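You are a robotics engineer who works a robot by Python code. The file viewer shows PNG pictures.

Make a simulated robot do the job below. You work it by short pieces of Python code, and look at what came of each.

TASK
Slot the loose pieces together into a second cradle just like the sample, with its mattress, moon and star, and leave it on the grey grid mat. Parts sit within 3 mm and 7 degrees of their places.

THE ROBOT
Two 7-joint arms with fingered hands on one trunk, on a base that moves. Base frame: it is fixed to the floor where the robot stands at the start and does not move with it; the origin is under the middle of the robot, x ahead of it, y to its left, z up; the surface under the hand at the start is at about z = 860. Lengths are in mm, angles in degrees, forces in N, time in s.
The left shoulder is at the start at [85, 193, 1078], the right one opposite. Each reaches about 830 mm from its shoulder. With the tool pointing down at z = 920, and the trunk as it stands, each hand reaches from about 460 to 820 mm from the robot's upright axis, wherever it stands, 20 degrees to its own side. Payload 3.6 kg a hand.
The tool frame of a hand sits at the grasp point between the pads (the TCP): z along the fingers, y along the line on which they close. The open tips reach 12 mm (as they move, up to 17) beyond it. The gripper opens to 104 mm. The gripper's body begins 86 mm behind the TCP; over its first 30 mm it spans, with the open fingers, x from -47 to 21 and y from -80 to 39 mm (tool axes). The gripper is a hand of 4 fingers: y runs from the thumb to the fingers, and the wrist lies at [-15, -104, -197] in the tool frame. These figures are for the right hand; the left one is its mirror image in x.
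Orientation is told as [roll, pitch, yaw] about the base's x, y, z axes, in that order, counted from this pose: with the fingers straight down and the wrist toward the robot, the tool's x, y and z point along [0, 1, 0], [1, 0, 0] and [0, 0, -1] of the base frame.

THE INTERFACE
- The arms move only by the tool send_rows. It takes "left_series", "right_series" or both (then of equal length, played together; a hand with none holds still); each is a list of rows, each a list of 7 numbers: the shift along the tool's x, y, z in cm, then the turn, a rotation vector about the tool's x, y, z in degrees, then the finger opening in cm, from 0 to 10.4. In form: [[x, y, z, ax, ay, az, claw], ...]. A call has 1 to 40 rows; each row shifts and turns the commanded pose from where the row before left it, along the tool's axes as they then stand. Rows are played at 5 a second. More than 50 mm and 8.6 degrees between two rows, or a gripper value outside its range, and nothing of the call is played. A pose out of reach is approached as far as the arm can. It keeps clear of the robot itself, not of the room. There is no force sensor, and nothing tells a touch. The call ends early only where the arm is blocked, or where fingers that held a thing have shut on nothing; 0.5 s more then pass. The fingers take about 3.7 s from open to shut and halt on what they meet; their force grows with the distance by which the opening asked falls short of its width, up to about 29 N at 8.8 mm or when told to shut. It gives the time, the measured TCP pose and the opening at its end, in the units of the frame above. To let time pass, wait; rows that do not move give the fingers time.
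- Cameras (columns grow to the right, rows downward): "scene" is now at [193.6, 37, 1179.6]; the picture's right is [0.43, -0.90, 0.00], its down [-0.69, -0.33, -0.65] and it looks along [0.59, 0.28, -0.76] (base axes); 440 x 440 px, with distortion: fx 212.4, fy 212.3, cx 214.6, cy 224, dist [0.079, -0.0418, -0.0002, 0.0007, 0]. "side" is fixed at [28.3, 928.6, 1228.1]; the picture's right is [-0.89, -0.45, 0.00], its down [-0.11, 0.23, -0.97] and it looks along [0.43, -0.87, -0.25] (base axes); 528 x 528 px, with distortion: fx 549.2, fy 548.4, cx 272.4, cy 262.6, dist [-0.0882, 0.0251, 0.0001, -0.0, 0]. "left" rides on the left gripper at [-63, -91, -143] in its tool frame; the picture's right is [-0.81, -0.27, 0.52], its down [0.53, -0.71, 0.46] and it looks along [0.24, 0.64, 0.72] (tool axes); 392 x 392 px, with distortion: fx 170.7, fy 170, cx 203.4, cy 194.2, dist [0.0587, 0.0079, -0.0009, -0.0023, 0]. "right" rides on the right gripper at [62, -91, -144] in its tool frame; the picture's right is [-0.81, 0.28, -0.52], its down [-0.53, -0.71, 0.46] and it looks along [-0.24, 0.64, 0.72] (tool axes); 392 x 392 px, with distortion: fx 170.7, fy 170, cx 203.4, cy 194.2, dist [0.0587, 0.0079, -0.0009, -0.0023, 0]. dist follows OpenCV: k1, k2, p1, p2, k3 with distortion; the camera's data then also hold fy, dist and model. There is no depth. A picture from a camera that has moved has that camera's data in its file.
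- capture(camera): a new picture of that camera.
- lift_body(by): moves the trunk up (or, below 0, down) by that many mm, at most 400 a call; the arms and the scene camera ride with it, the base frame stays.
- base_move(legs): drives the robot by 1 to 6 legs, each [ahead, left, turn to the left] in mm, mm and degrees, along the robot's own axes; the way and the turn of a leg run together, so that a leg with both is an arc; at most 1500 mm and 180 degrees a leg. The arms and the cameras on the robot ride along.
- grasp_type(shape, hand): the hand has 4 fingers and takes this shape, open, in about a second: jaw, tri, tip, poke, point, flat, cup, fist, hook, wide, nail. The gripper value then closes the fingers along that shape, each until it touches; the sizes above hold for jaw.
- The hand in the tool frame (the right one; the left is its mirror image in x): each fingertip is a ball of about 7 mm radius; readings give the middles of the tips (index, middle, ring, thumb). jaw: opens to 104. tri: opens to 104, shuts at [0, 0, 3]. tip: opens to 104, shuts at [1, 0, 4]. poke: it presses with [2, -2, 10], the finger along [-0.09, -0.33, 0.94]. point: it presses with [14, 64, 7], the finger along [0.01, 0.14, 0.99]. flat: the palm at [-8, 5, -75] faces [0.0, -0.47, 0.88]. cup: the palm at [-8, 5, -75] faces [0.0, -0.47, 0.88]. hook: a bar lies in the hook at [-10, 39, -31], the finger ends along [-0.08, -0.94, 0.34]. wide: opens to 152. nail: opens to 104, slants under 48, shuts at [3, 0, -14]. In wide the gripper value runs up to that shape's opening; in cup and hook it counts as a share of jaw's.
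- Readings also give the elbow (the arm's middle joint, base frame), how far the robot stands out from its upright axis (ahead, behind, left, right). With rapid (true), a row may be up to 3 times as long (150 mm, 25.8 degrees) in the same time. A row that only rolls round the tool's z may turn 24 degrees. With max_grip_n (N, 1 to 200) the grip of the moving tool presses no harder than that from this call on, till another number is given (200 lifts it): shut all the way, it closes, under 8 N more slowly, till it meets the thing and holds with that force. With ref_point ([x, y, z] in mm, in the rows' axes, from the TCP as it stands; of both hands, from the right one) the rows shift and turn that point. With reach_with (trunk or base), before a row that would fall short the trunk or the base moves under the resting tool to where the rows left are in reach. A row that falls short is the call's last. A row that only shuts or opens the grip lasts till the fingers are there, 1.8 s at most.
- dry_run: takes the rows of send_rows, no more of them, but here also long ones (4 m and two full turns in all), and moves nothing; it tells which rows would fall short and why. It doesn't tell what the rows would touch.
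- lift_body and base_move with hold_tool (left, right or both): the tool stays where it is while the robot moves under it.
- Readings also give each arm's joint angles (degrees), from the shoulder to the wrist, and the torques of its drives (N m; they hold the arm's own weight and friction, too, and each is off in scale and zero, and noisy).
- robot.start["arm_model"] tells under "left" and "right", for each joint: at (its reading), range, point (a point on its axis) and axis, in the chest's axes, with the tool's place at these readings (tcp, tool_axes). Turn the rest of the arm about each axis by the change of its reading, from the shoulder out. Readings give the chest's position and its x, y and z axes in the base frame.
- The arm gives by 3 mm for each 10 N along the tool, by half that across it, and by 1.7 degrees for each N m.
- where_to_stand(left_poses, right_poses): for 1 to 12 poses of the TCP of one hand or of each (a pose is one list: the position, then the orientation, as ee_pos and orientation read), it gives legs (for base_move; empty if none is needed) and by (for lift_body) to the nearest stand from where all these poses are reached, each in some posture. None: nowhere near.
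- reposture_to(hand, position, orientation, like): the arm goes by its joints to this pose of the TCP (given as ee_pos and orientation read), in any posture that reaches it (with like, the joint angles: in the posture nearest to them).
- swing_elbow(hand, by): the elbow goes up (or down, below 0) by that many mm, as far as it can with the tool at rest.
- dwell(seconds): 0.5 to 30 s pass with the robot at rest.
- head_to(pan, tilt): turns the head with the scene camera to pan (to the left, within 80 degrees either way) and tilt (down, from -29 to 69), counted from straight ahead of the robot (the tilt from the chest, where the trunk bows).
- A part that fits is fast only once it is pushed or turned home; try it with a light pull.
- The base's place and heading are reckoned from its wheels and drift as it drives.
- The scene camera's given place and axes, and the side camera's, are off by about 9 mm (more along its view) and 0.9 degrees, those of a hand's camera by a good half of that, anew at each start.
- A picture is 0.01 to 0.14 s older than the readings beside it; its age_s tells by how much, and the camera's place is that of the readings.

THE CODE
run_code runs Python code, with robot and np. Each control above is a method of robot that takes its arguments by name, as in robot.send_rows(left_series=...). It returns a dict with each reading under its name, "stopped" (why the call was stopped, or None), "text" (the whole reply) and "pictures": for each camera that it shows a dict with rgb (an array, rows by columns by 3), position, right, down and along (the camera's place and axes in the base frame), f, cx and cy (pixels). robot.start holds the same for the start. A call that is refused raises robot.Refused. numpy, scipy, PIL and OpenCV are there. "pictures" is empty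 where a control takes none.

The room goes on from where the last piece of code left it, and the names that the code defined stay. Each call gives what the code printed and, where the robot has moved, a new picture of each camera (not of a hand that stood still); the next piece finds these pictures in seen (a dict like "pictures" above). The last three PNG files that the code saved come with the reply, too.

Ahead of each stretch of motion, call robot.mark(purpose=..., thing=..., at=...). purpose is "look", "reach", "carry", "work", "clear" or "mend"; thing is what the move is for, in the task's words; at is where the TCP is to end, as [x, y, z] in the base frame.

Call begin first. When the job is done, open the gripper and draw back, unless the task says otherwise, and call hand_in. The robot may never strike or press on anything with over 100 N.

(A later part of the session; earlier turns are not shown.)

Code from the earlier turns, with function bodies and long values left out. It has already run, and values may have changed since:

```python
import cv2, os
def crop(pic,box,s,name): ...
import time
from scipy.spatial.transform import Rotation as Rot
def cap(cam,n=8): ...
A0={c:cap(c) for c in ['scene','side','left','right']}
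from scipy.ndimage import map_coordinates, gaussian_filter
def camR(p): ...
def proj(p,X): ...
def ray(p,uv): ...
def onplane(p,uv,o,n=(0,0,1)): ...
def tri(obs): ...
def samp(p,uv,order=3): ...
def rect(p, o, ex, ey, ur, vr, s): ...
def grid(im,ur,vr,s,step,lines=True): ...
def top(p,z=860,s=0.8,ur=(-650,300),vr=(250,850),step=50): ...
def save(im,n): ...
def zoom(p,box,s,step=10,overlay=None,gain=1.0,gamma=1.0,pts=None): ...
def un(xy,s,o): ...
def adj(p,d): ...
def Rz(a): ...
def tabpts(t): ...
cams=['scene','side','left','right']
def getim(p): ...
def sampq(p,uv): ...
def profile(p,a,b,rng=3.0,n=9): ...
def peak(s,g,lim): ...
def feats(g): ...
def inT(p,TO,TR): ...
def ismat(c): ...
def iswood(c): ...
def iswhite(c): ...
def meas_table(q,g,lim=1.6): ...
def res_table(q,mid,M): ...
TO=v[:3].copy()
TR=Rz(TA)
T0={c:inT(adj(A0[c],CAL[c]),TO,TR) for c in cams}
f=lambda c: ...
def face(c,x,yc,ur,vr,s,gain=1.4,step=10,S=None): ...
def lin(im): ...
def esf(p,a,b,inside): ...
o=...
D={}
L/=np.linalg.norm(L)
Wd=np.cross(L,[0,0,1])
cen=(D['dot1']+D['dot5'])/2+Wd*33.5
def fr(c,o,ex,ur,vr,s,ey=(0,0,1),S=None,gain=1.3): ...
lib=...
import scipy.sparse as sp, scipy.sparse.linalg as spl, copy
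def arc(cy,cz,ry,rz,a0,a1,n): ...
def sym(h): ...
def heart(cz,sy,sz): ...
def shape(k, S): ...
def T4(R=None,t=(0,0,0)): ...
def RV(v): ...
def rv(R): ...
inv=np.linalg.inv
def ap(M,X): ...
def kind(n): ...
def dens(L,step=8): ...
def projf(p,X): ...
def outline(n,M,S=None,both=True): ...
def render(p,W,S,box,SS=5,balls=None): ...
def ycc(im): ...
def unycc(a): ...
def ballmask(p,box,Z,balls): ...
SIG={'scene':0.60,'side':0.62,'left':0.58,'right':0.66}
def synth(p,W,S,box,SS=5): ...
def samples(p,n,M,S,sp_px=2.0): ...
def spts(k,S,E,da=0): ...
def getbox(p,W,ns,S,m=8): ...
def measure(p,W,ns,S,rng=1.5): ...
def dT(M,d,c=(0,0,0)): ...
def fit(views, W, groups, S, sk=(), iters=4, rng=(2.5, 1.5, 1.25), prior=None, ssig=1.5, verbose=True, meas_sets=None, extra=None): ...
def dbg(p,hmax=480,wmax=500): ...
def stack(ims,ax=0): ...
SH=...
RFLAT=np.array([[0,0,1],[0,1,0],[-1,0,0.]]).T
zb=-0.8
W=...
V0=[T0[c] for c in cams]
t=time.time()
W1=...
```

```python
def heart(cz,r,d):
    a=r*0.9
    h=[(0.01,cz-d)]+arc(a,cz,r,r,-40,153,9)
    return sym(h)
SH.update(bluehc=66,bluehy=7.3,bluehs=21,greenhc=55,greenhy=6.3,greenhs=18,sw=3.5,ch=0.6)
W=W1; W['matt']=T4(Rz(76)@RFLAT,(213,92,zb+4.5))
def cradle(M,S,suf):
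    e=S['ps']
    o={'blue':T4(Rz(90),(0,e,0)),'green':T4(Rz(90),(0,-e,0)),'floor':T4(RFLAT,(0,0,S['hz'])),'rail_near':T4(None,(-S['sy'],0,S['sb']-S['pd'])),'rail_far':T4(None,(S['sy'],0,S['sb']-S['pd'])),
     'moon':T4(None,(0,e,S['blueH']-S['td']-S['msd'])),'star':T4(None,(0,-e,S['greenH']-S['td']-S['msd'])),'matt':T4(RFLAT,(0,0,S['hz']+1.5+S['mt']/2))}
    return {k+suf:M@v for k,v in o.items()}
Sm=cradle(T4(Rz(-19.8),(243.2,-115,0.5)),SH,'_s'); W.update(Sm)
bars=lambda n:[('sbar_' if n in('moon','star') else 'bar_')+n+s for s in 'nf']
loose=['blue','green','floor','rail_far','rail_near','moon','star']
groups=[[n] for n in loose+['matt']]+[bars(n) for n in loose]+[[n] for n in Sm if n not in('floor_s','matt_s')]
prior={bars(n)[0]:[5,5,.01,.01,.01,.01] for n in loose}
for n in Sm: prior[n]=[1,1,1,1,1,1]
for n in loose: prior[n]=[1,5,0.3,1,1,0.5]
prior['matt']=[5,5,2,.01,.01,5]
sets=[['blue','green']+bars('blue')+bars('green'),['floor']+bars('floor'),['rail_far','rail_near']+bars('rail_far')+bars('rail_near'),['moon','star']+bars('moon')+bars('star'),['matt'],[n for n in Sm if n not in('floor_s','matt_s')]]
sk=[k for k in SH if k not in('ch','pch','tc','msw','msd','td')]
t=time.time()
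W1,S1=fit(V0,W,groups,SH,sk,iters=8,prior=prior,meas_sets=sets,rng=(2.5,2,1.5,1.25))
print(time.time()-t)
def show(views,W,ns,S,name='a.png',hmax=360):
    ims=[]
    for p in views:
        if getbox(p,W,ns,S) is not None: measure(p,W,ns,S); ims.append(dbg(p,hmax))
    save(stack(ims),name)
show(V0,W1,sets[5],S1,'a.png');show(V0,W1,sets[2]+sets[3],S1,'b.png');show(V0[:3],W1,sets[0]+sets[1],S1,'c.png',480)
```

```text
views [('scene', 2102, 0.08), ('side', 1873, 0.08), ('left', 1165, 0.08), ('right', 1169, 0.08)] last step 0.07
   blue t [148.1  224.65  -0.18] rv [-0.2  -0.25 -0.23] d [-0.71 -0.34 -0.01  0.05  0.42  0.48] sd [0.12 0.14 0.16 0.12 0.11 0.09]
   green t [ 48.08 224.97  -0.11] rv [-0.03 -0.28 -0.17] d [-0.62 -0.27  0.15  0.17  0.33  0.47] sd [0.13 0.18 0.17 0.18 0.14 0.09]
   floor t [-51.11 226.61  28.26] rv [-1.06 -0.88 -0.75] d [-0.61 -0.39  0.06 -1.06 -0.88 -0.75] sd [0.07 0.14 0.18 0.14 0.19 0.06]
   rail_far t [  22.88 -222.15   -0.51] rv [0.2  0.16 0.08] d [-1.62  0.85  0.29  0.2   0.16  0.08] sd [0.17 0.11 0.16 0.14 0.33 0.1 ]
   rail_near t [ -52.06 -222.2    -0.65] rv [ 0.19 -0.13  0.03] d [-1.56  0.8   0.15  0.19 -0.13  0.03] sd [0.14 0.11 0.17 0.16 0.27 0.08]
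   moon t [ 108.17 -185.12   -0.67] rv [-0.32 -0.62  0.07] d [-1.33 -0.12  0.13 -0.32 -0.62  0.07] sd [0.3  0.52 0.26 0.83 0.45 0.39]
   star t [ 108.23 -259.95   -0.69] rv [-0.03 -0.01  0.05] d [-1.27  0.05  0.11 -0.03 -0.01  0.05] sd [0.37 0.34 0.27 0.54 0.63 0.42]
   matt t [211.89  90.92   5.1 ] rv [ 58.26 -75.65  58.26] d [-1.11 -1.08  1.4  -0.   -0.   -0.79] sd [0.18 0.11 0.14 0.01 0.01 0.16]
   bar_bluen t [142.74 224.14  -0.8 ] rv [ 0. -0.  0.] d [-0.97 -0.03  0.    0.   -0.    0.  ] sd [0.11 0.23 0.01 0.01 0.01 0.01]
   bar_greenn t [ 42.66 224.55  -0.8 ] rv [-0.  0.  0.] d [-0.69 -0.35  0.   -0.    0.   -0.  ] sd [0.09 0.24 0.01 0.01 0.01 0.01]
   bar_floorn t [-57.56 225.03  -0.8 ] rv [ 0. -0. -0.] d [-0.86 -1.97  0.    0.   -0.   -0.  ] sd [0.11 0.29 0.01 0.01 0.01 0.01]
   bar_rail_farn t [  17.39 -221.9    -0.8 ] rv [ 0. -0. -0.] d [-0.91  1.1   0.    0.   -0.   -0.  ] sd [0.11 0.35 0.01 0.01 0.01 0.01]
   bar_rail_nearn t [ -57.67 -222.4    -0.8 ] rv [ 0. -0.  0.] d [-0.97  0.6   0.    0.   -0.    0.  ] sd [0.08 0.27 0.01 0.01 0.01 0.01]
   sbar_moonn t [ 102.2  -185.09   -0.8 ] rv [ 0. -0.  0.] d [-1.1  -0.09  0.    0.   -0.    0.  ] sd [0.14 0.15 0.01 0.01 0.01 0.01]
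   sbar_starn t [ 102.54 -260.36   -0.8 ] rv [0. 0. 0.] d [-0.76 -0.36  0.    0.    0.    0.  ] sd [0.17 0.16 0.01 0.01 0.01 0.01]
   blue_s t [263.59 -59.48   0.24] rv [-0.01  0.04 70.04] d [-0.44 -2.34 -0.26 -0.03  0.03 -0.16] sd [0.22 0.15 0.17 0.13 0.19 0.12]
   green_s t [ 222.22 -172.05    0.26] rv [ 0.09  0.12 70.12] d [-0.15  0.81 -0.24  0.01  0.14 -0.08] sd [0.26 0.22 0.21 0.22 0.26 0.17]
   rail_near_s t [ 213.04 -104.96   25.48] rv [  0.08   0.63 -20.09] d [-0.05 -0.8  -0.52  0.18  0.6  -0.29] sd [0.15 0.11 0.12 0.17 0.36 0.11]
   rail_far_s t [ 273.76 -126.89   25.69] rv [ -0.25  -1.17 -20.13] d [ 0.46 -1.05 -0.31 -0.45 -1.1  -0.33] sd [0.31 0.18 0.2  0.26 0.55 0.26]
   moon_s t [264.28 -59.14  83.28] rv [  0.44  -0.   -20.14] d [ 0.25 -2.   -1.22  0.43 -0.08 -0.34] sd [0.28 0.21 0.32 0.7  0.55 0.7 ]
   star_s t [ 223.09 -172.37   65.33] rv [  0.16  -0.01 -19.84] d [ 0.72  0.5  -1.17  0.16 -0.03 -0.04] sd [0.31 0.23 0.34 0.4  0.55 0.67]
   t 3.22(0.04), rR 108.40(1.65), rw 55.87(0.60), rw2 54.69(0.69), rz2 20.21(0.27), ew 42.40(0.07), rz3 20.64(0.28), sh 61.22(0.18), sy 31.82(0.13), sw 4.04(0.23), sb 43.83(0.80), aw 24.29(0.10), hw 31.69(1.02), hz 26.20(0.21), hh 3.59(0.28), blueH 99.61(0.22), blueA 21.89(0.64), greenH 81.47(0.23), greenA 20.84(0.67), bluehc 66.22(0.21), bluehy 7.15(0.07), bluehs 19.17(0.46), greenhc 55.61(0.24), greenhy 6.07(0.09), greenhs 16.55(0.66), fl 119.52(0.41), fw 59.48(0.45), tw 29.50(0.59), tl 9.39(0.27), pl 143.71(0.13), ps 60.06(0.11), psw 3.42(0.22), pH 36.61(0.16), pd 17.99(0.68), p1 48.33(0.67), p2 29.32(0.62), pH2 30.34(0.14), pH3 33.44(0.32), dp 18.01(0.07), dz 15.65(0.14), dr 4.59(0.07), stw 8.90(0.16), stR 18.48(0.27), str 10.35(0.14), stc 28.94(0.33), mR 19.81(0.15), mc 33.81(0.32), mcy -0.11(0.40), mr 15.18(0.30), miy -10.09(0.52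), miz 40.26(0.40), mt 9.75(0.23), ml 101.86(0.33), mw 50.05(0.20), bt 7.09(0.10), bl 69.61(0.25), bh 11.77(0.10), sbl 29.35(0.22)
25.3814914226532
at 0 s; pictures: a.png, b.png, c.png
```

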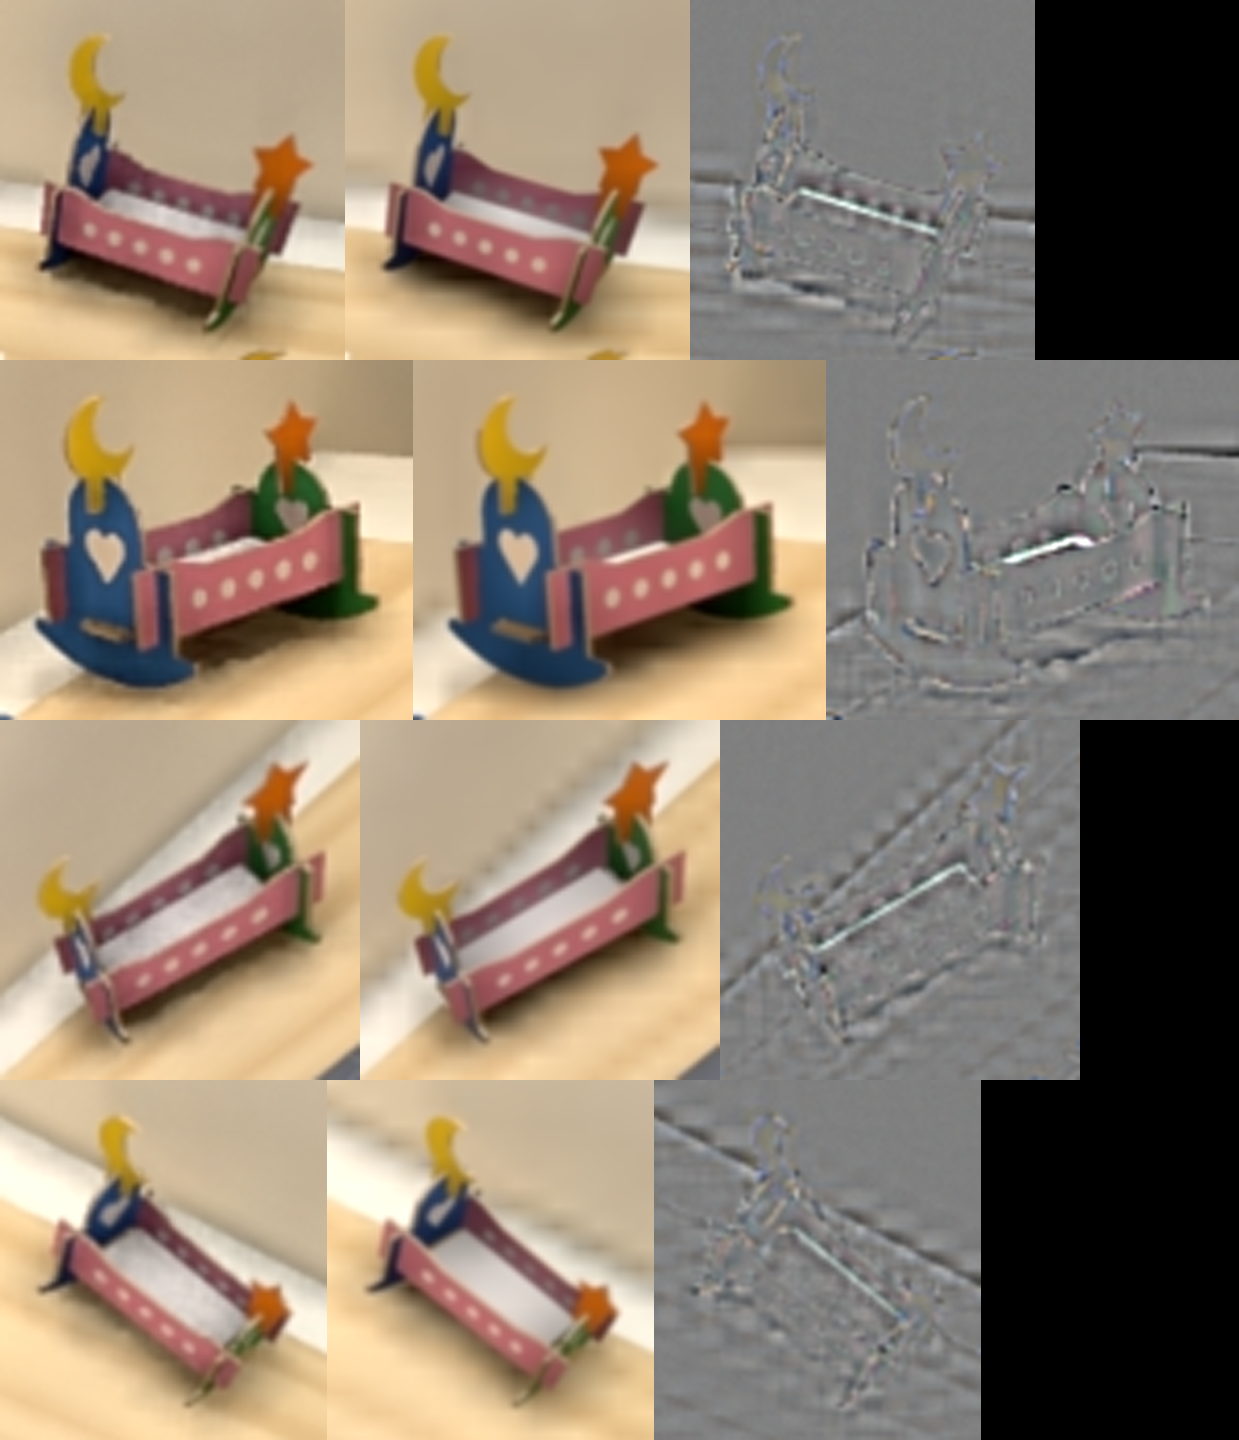

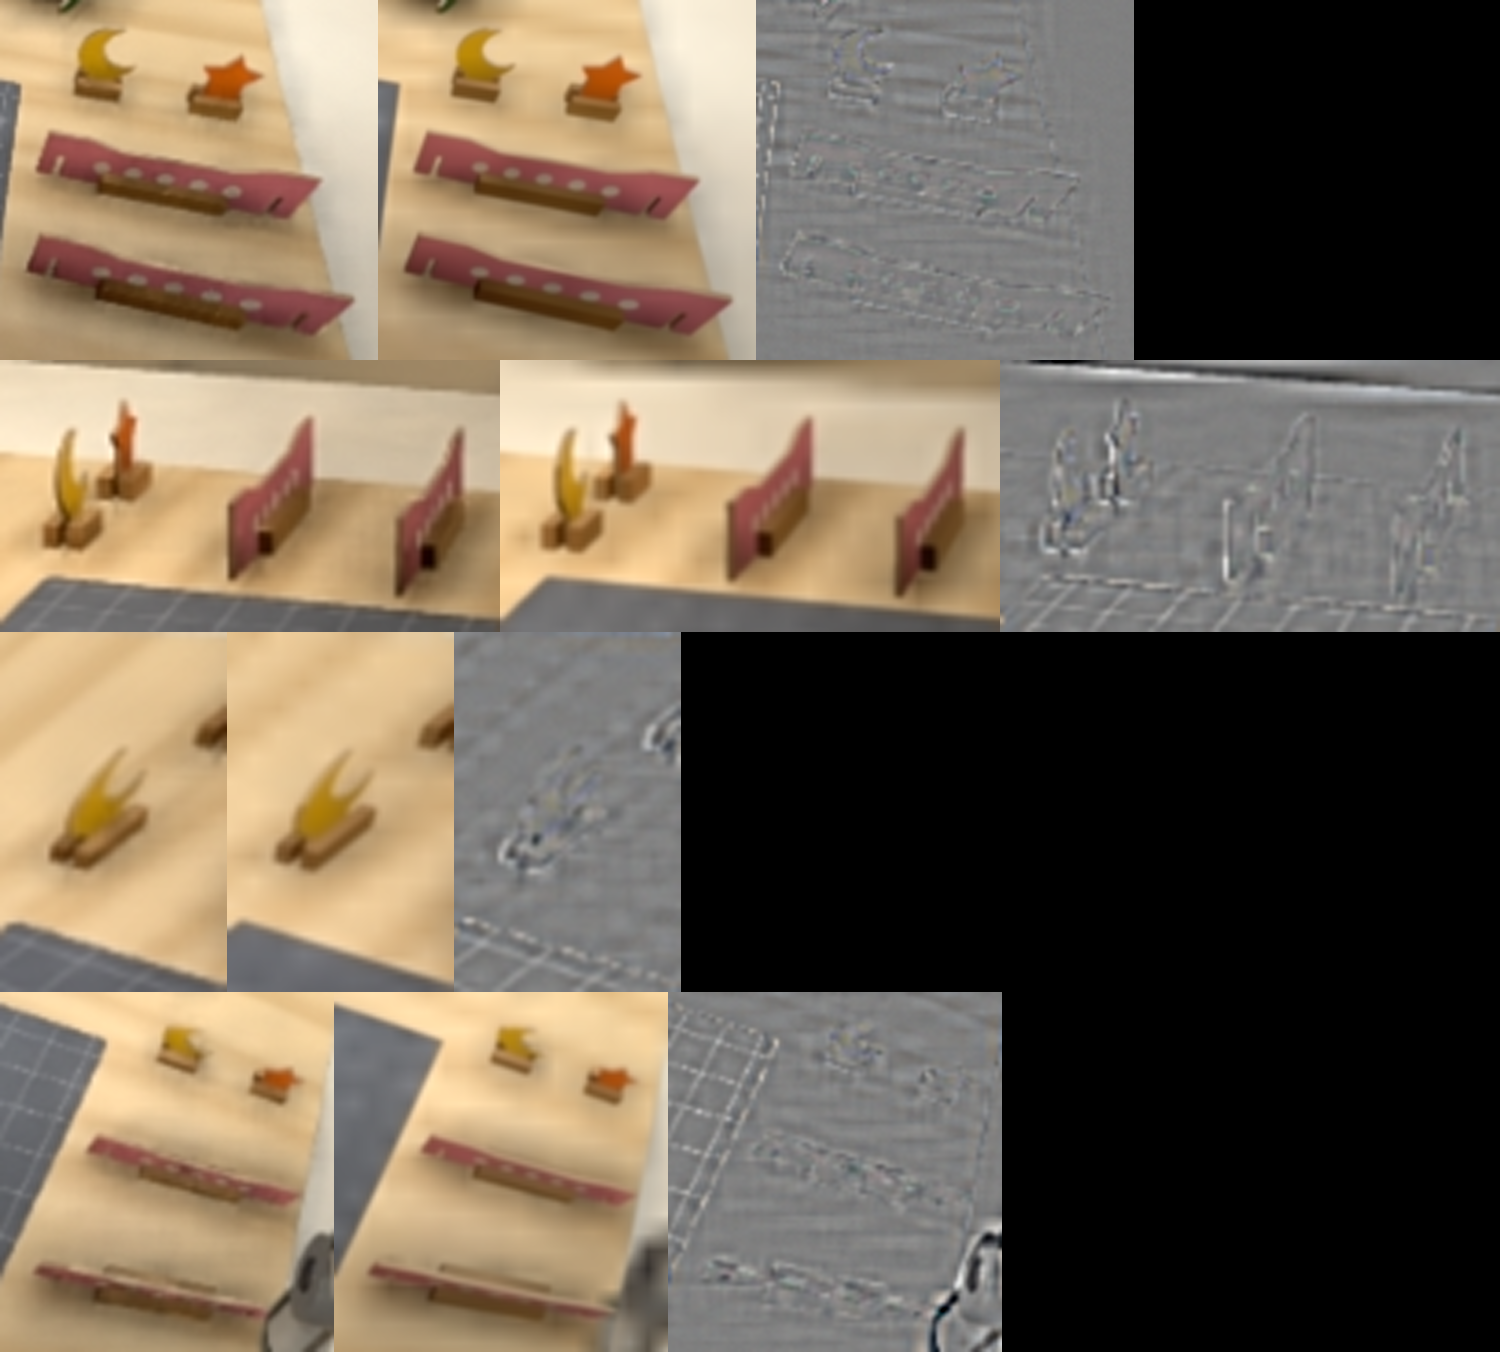

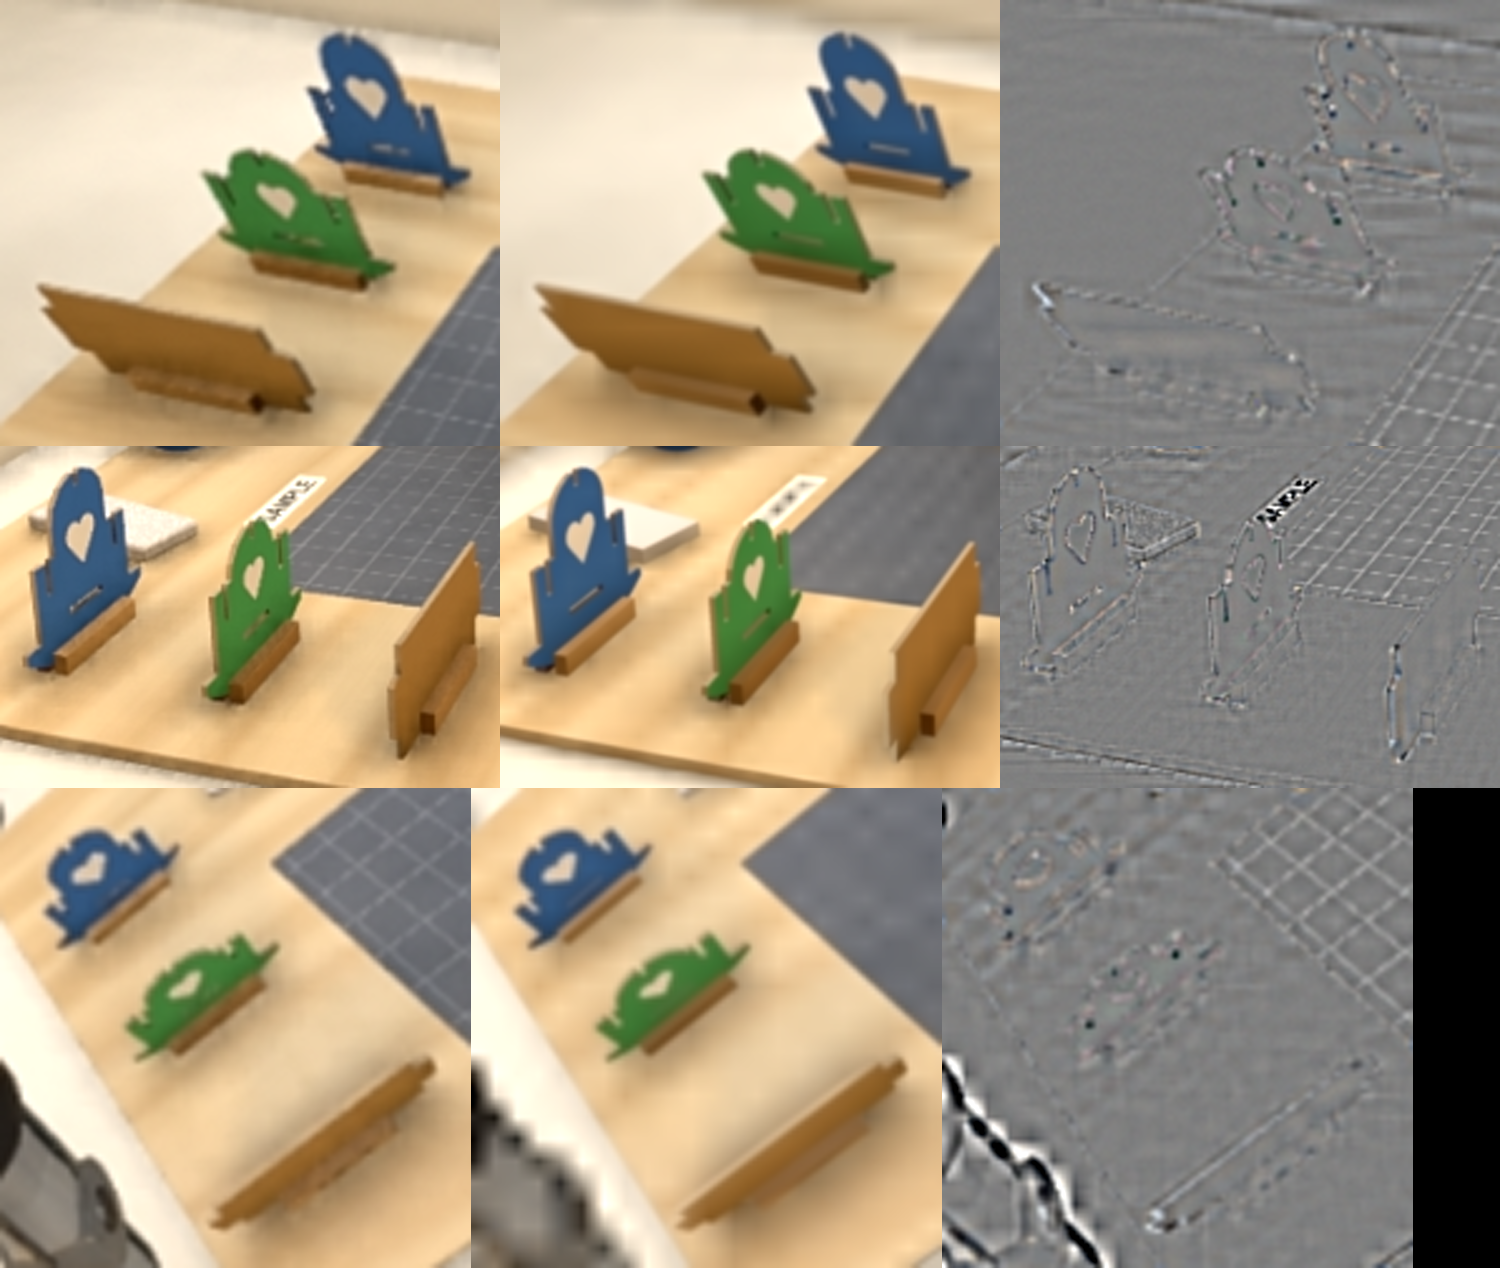

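```python
W=dict(W1);SH=dict(S1);SH.update(fl=116.4,fw=58,tl=8.8);zb=-0.4
W['floor']=T4(None,(-52,225,28.6))
Ms_=T4(Rz(-20),(243.2,-115.8,0.25));c_=cradle(Ms_,SH,'_s');W['floor_s']=c_['floor_s'];W['matt_s']=T4(None,(0,0,1))@c_['matt_s']
W['board']=T4(RFLAT,(86.8,-0.3,zb-3))
for n in W:
    if 'bar' in n: W[n][2,3]=zb
prior['floor']=[.5,1,.5,.2,.5,.2];prior['floor_s']=[1,1,1,.2,.2,.2];prior['matt_s']=[1,1,3,.2,.2,.2]
sets[5]=list(c_)
W,SH=fit(V0,W,groups+[['floor_s'],['matt_s']],SH,sk,iters=8,prior=prior,meas_sets=sets,rng=(1.5,1.25))
show(V0[:3],W,sets[1],SH,'a.png');show(V0,W,['matt'],SH,'b.png',250)
```

```text
views [('scene', 2154, 0.07), ('side', 1917, 0.07), ('left', 1204, 0.07), ('right', 1217, 0.07)] last step 0.06
   blue t [147.95 224.73  -0.19] rv [-0.15 -0.16 -0.17] d [-0.15  0.08 -0.01  0.04  0.08  0.06] sd [0.13 0.14 0.17 0.12 0.11 0.09]
   green t [ 47.99 224.94  -0.11] rv [-0.05 -0.21 -0.13] d [-0.09 -0.03 -0.   -0.02  0.07  0.04] sd [0.13 0.18 0.17 0.18 0.14 0.09]
   floor t [-52.   224.91  29.17] rv [-0.07 -0.17  0.  ] d [-0.   -0.09  0.57 -0.07 -0.17  0.  ] sd [0.06 0.12 0.17 0.11 0.15 0.05]
   rail_far t [  22.69 -222.03   -0.38] rv [0.33 0.03 0.14] d [-0.2   0.12  0.13  0.14 -0.13  0.06] sd [0.15 0.1  0.16 0.13 0.32 0.09]
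   rail_near t [ -52.18 -222.12   -0.52] rv [ 0.3  -0.15  0.05] d [-0.12  0.08  0.13  0.11 -0.02  0.02] sd [0.13 0.11 0.17 0.16 0.27 0.08]
   moon t [ 107.97 -185.21   -0.61] rv [-0.47 -0.62  0.05] d [-0.2  -0.09  0.06 -0.15 -0.   -0.02] sd [0.3  0.53 0.26 0.84 0.45 0.39]
   star t [ 107.82 -259.92   -0.65] rv [0.01 0.06 0.17] d [-0.41  0.03  0.04  0.04  0.07  0.12] sd [0.37 0.33 0.27 0.53 0.6  0.41]
   matt t [211.85  90.89   5.19] rv [ 58.28 -75.64  58.28] d [-0.04 -0.03  0.09 -0.   -0.    0.02] sd [0.17 0.1  0.15 0.01 0.01 0.16]
   bar_bluen t [142.45 224.46  -0.4 ] rv [ 0. -0.  0.] d [-0.29  0.33  0.    0.   -0.    0.  ] sd [0.11 0.22 0.01 0.01 0.01 0.01]
   bar_greenn t [ 42.44 224.76  -0.4 ] rv [-0.  0. -0.] d [-0.22  0.21  0.   -0.    0.   -0.  ] sd [0.09 0.22 0.01 0.01 0.01 0.01]
   bar_floorn t [-57.63 225.04  -0.4 ] rv [ 0. -0. -0.] d [-0.07  0.01  0.    0.   -0.   -0.  ] sd [0.1  0.26 0.01 0.01 0.01 0.01]
   bar_rail_farn t [  17.27 -221.86   -0.4 ] rv [-0. -0.  0.] d [-0.12  0.03  0.   -0.   -0.    0.  ] sd [0.11 0.34 0.01 0.01 0.01 0.01]
   bar_rail_nearn t [ -57.8  -222.29   -0.4 ] rv [ 0. -0.  0.] d [-0.13  0.1   0.    0.   -0.    0.  ] sd [0.08 0.26 0.01 0.01 0.01 0.01]
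   sbar_moonn t [ 102.01 -185.03   -0.4 ] rv [-0. -0.  0.] d [-0.18  0.06 -0.   -0.   -0.    0.  ] sd [0.14 0.15 0.01 0.01 0.01 0.01]
   sbar_starn t [ 102.19 -260.22   -0.4 ] rv [-0.  0.  0.] d [-0.35  0.14  0.   -0.    0.    0.  ] sd [0.16 0.17 0.01 0.01 0.01 0.01]
   blue_s t [263.53 -59.62   0.26] rv [-0.02  0.16 70.03] d [-0.06 -0.14  0.01 -0.07  0.09 -0.02] sd [0.22 0.15 0.17 0.13 0.2  0.12]
   green_s t [ 222.33 -172.03    0.23] rv [ 0.12  0.07 70.07] d [ 0.11  0.02 -0.03  0.05 -0.02 -0.06] sd [0.26 0.21 0.21 0.21 0.26 0.16]
   rail_near_s t [ 213.01 -104.95   25.49] rv [  0.02   0.69 -20.13] d [-0.03  0.01  0.   -0.04  0.07 -0.04] sd [0.14 0.11 0.12 0.17 0.35 0.11]
   rail_far_s t [ 273.56 -127.08   25.74] rv [ -0.33  -1.15 -20.28] d [-0.2  -0.18  0.05 -0.07  0.03 -0.15] sd [0.26 0.15 0.18 0.24 0.51 0.22]
   moon_s t [264.35 -59.44  83.2 ] rv [  0.46  -0.14 -20.41] d [ 0.06 -0.3  -0.08  0.   -0.14 -0.28] sd [0.27 0.21 0.31 0.7  0.54 0.69]
   star_s t [ 223.1  -172.24   65.28] rv [  0.24  -0.07 -19.91] d [ 0.01  0.13 -0.05  0.07 -0.08 -0.07] sd [0.32 0.23 0.33 0.4  0.55 0.66]
   floor_s t [ 243.19 -115.66   26.44] rv [-15.71 -89.01 -15.69] d [-0.01  0.14 -0.01 -0.02 -0.01 -0.01] sd [0.64 0.32 0.3  0.17 0.2  0.19]
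   matt_s t [ 242.97 -115.87   34.27] rv [-15.7  -89.01 -15.68] d [-0.23 -0.07  0.45 -0.01 -0.    0.  ] sd [0.36 0.22 0.26 0.16 0.19 0.18]
   t 3.21(0.04), rR 108.33(1.68), rw 55.52(0.65), rw2 55.00(0.69), rz2 20.10(0.27), ew 42.32(0.07), rz3 20.75(0.28), sh 61.12(0.18), sy 31.79(0.13), sw 4.17(0.23), sb 44.16(0.76), aw 24.25(0.11), hw 31.45(0.94), hz 26.40(0.21), hh 3.53(0.29), blueH 99.54(0.21), blueA 21.81(0.64), greenH 81.29(0.24), greenA 20.93(0.68), bluehc 66.21(0.21), bluehy 7.17(0.07), bluehs 18.91(0.44), greenhc 55.62(0.24), greenhy 6.07(0.09), greenhs 16.07(0.60), fl 115.61(0.32), fw 58.89(0.39), tw 29.24(0.51), tl 9.42(0.21), pl 143.37(0.13), ps 59.97(0.11), psw 3.52(0.22), pH 36.53(0.15), pd 18.01(0.66), p1 47.63(0.64), p2 29.63(0.59), pH2 30.36(0.13), pH3 33.39(0.30), dp 18.01(0.06), dz 15.57(0.13), dr 4.77(0.07), stw 8.76(0.16), stR 18.38(0.26), str 10.28(0.14), stc 28.88(0.32), mR 19.70(0.15), mc 33.72(0.32), mcy 0.07(0.39), mr 15.10(0.30), miy -9.74(0.51), miz 40.15(0.39), mt 9.76(0.23), ml 101.96(0.27), mw 50.12(0.19), bt 7.17(0.09), bl 69.74(0.23), bh 11.62(0.10), sbl 29.15(0.23)
at 0 s; pictures: a.png, b.png
```

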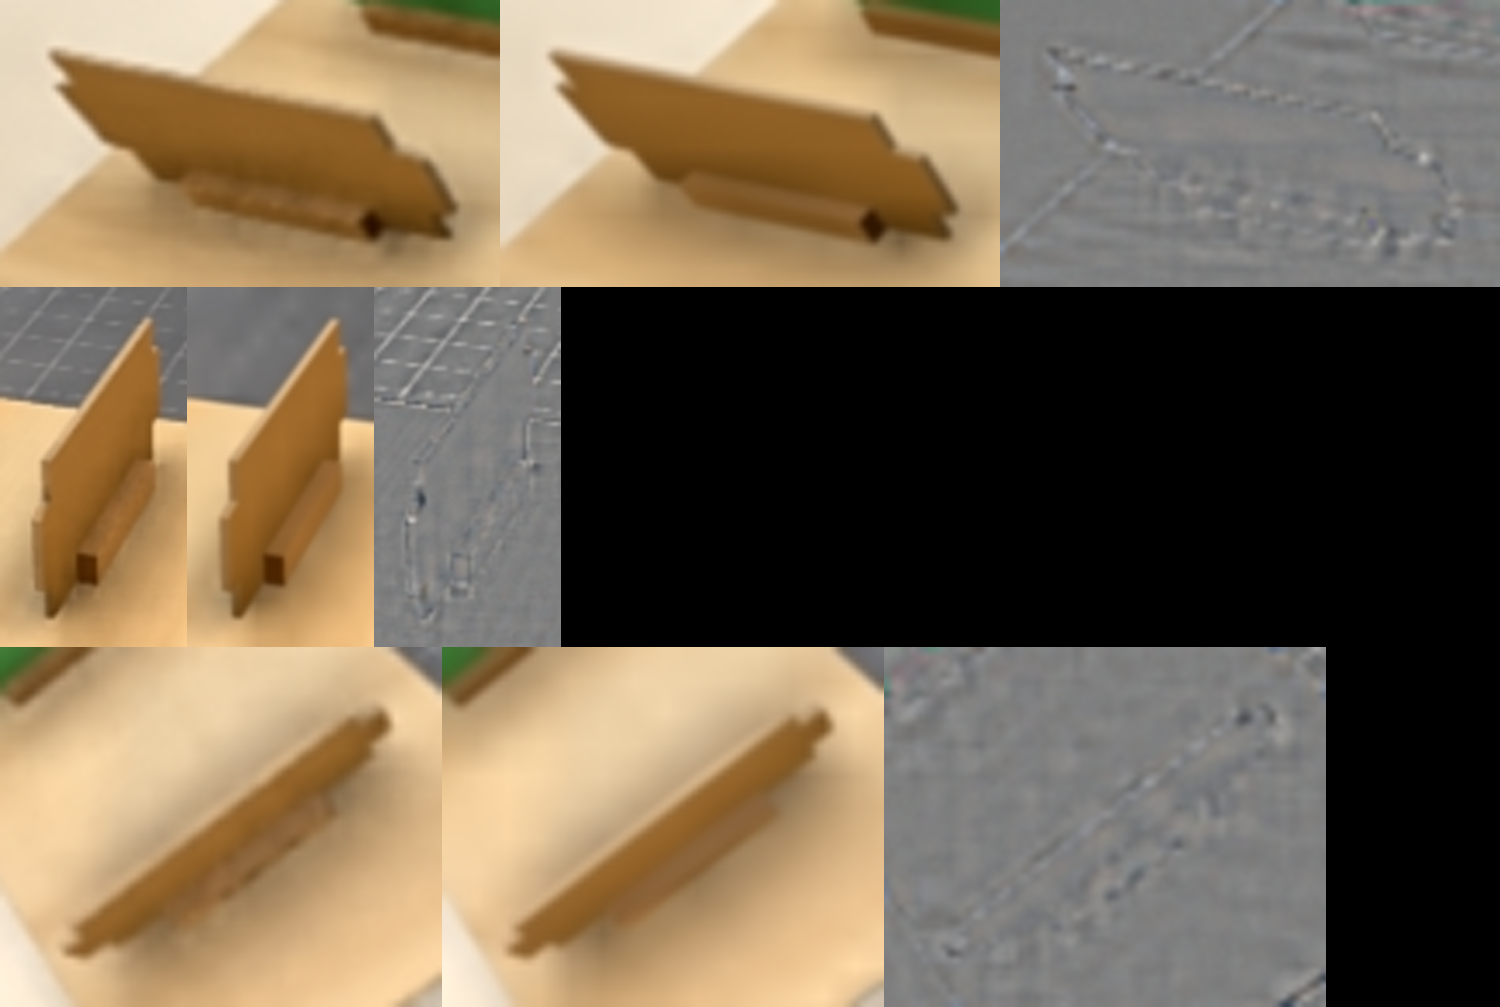

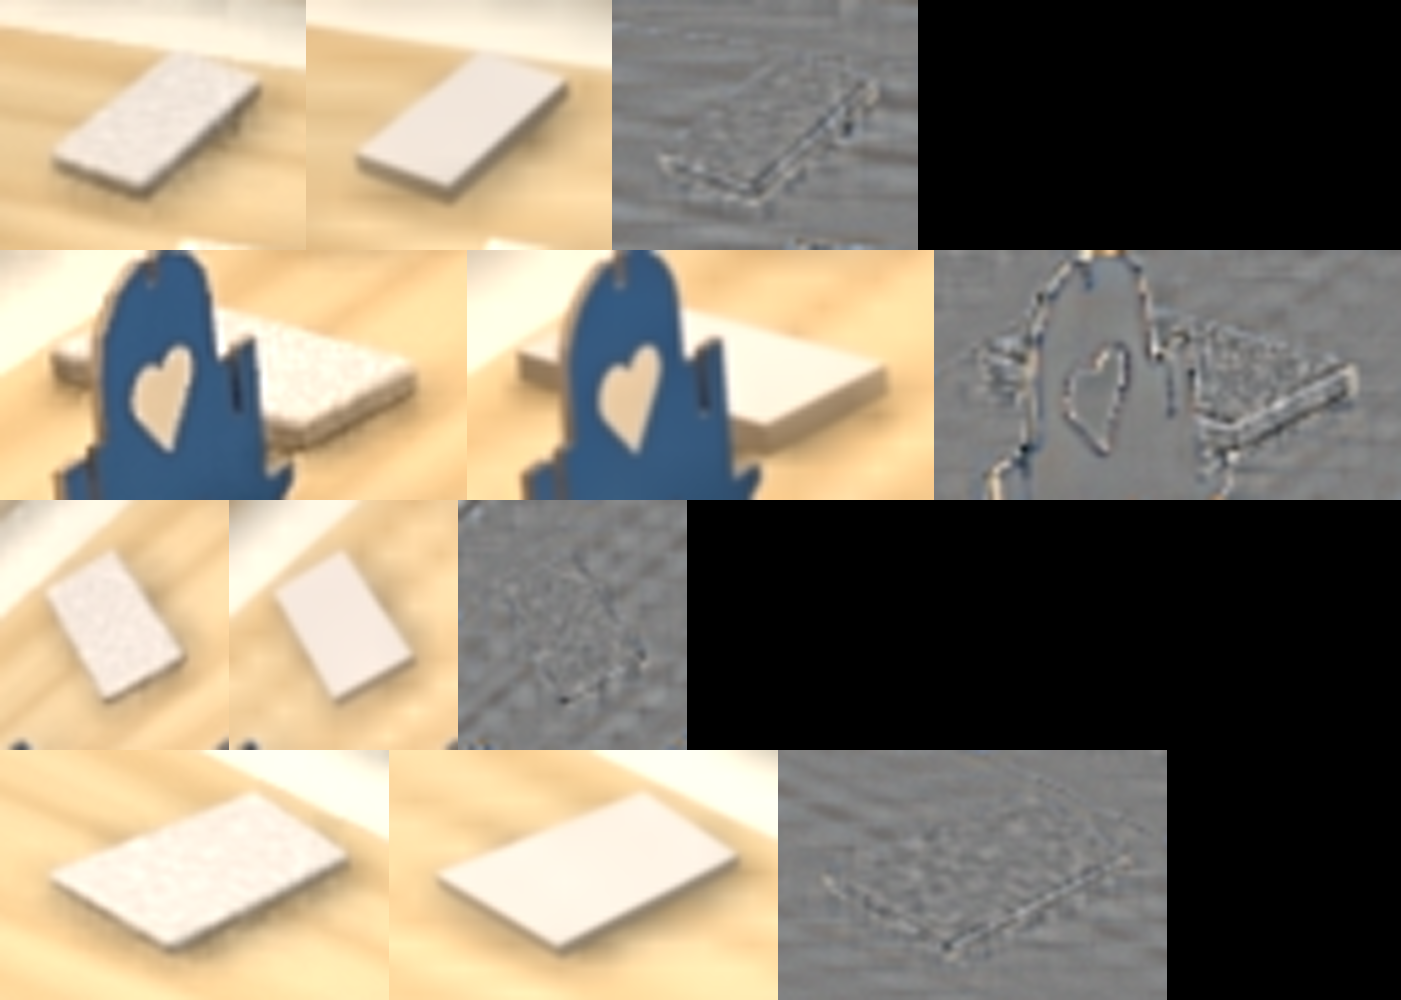

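```python
AM=robot.start['arm_model']
R0=np.array([[0,1,0],[1,0,0],[0,0,-1.]]).T
def TB(): return T4(TR,TO)
def pose(xyz,yaw=0,pitch=0,lean=0):
    # table frame. pitch: about tool x, fingers swing toward tool +y(forward); lean: about tool y, wrist toward tool +x
    return T4(Rz(yaw)@R0@RV([-pitch,0,0])@RV([0,-lean,0]),xyz)
def toread(MB): return list(map(float,MB[:3,3]))+list(map(float,Rot.from_matrix(MB[:3,:3]@R0.T).as_euler('xyz',degrees=True)))
def fromread(r,h): return T4(Rot.from_euler('xyz',r[h+'_orientation'],degrees=True).as_matrix()@R0,r[h+'_ee_pos'])
def chest(r): 
    u,s,vt=np.linalg.svd(np.array(r['chest axes']).T); return T4(u@vt,r['chest position'])
def fk(h,q):
    m=AM[h];M=np.eye(4);pts=[];axs=[]
    for i in range(7):
        p=np.array(m['point'][i]);a=np.array(m['axis'][i]);pts.append(ap(M,p));axs.append(M[:3,:3]@a)
        R=RV(a/np.linalg.norm(a)*(q[i]-m['at'][i]));M=M@T4(R,p-R@p)
    u,s,vt=np.linalg.svd(np.array(m['tool_axes']).T)
    return M@T4(u@vt,m['tcp']),np.array(pts),np.array(axs)
def ik(h,Mc,q0,it=60):
    lo,hi=np.array(AM[h]['range']).T;q=np.array(q0,float);mid=(lo+hi)/2;hr=(hi-lo)/2
    for k in range(it):
        M,pts,axs=fk(h,q);e=np.r_[(Mc[:3,3]-M[:3,3])/200,np.radians(rv(Mc[:3,:3]@M[:3,:3].T))]
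        J=np.vstack([np.cross(axs,M[:3,3]-pts).T/200,axs.T]);Ji=J.T@inv(J@J.T+1e-3*np.eye(6))
        g=-((q-mid)/hr)**5*0.3*(k<it-8)
        dq=Ji@e+(np.eye(7)-Ji@J)@g;dq*=min(1,0.3/np.abs(dq).max());q=np.clip(q+np.degrees(dq),lo,hi)
    return q,np.linalg.norm(e)*200,np.min(np.minimum(q-lo,hi-q))
print(pose((0,0,0),0,30,0)[:3,:3],pose((0,0,0),0,0,30)[:3,:3])
for h in['left','right']:
    for e in[2,20,60,130,144]:
        q=list(AM[h]['at']);q[3]=e;M,pts,axs=fk(h,q);print(h,e,np.linalg.norm(pts[5]-pts[1]))
Rp={'green':pose((0,225,31),90),'hold':pose((20,-15,31)),'railN':pose((-52,-222,25)),'railF':pose((23,-222,25)),'star':pose((108,-260,32)),'putN':pose((-12,0,50)),'putmoon':pose((20,60,120)),'matt':pose((212,91,15),75)}
Lp={'floor':pose((-52,195,45),0,0,-30),'blue':pose((148,225,55)),'blueput':pose((20,60,55),-90)}
def wts(Rk,Lk): 
    kw={}
    if Rk: kw['right_poses']=[toread(TB()@Rp[k]) for k in Rk]
    if Lk: kw['left_poses']=[toread(TB()@Lp[k]) for k in Lk]
    return robot.where_to_stand(**kw)['text']
print(wts(list(Rp),list(Lp)))
for k in Rp: print(k,wts([k],[]))
for k in Lp: print(k,wts([],[k]))
```

```text
[[ 0.    0.87  0.5 ]
 [ 1.    0.    0.  ]
 [ 0.    0.5  -0.87]] [[ 0.    1.    0.  ]
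 [ 0.87  0.   -0.5 ]
 [-0.5   0.   -0.87]]
left 2 600.9786090103935
left 20 601.0635418173429
left 60 548.9080200048868
left 130 307.13816079501447
left 144 241.88452564775403
right 2 600.9463481857615
right 20 601.0323315259269
right 60 548.8826566940417
right 130 307.13433189733695
right 144 241.88740918532483
legs: [[0.0, 300.0, 0.0]]
by: 100.0
green legs: [[0.0, 150.0, 0.0]]
by: 0.0
hold legs: []
by: 0.0
railN legs: []
by: 0.0
railF legs: []
by: 0.0
star legs: []
by: 0.0
putN legs: []
by: 0.0
putmoon legs: []
by: 0.0
matt legs: [[0.0, 150.0, 0.0], [0.0, 0.0, 30.0]]
by: 0.0
floor legs: [[-75.0, 0.0, 0.0]]
by: 0.0
blue legs: []
by: 0.0
blueput legs: []
by: 0.0
at 0 s; pictures: scene, side
```

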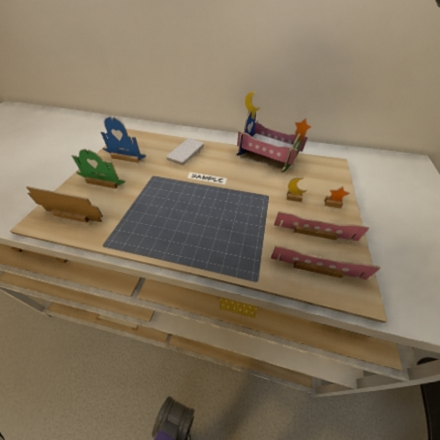

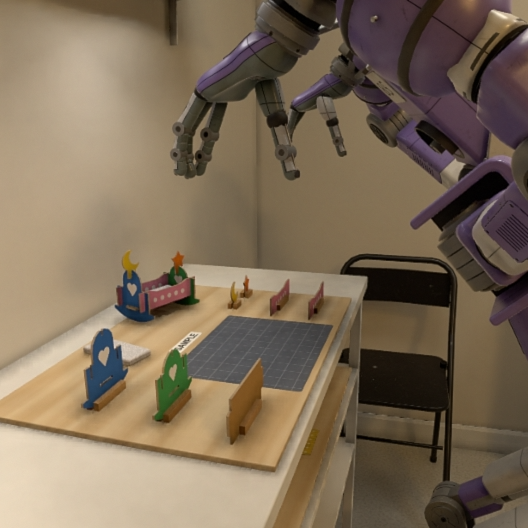

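```python
ML=inv(TB())@fromread(robot.start,'left');MR=inv(TB())@fromread(robot.start,'right')
def handview(p,M,x,s=3.2,ur=(-150,90),vr=(-25,230)):
    return grid(np.clip(rect(p,ap(M,[x,0,0]),M[:3,1],-M[:3,2],ur,vr,s)*1.5,0,255).astype(np.uint8),ur,vr,s,20)
save(np.hstack([handview(T0['side'],ML,28),handview(T0['side'],ML,0)]),'a.png')
def circ(X,r,p):
    d=X-p['C'];d/=np.linalg.norm(d);u=np.cross(d,[0.3,0.2,1]);u/=np.linalg.norm(u);v=np.cross(d,u);a=np.linspace(0,2*np.pi,25)[:,None];return X+r*(u*np.cos(a)+v*np.sin(a))
def tips(r,h,M): return ap(M,np.array(r[h+'_fingertips']))
ov=lambda p:[circ(X,7,p) for X in np.vstack([tips(robot.start,'left',ML),tips(robot.start,'right',MR)])]
save(zoom(T0['side'],(160,0,380,200),6,overlay=ov(T0['side']),gain=1.4),'b.png')
save(np.hstack([zoom(T0['left'],(100,130,260,320),4.5,overlay=ov(T0['left']),gain=1.4),zoom(T0['right'],(150,130,310,320),4.5,overlay=ov(T0['right']),gain=1.4)]),'c.png')
```

```text
at 0 s; pictures: a.png, b.png, c.png
```

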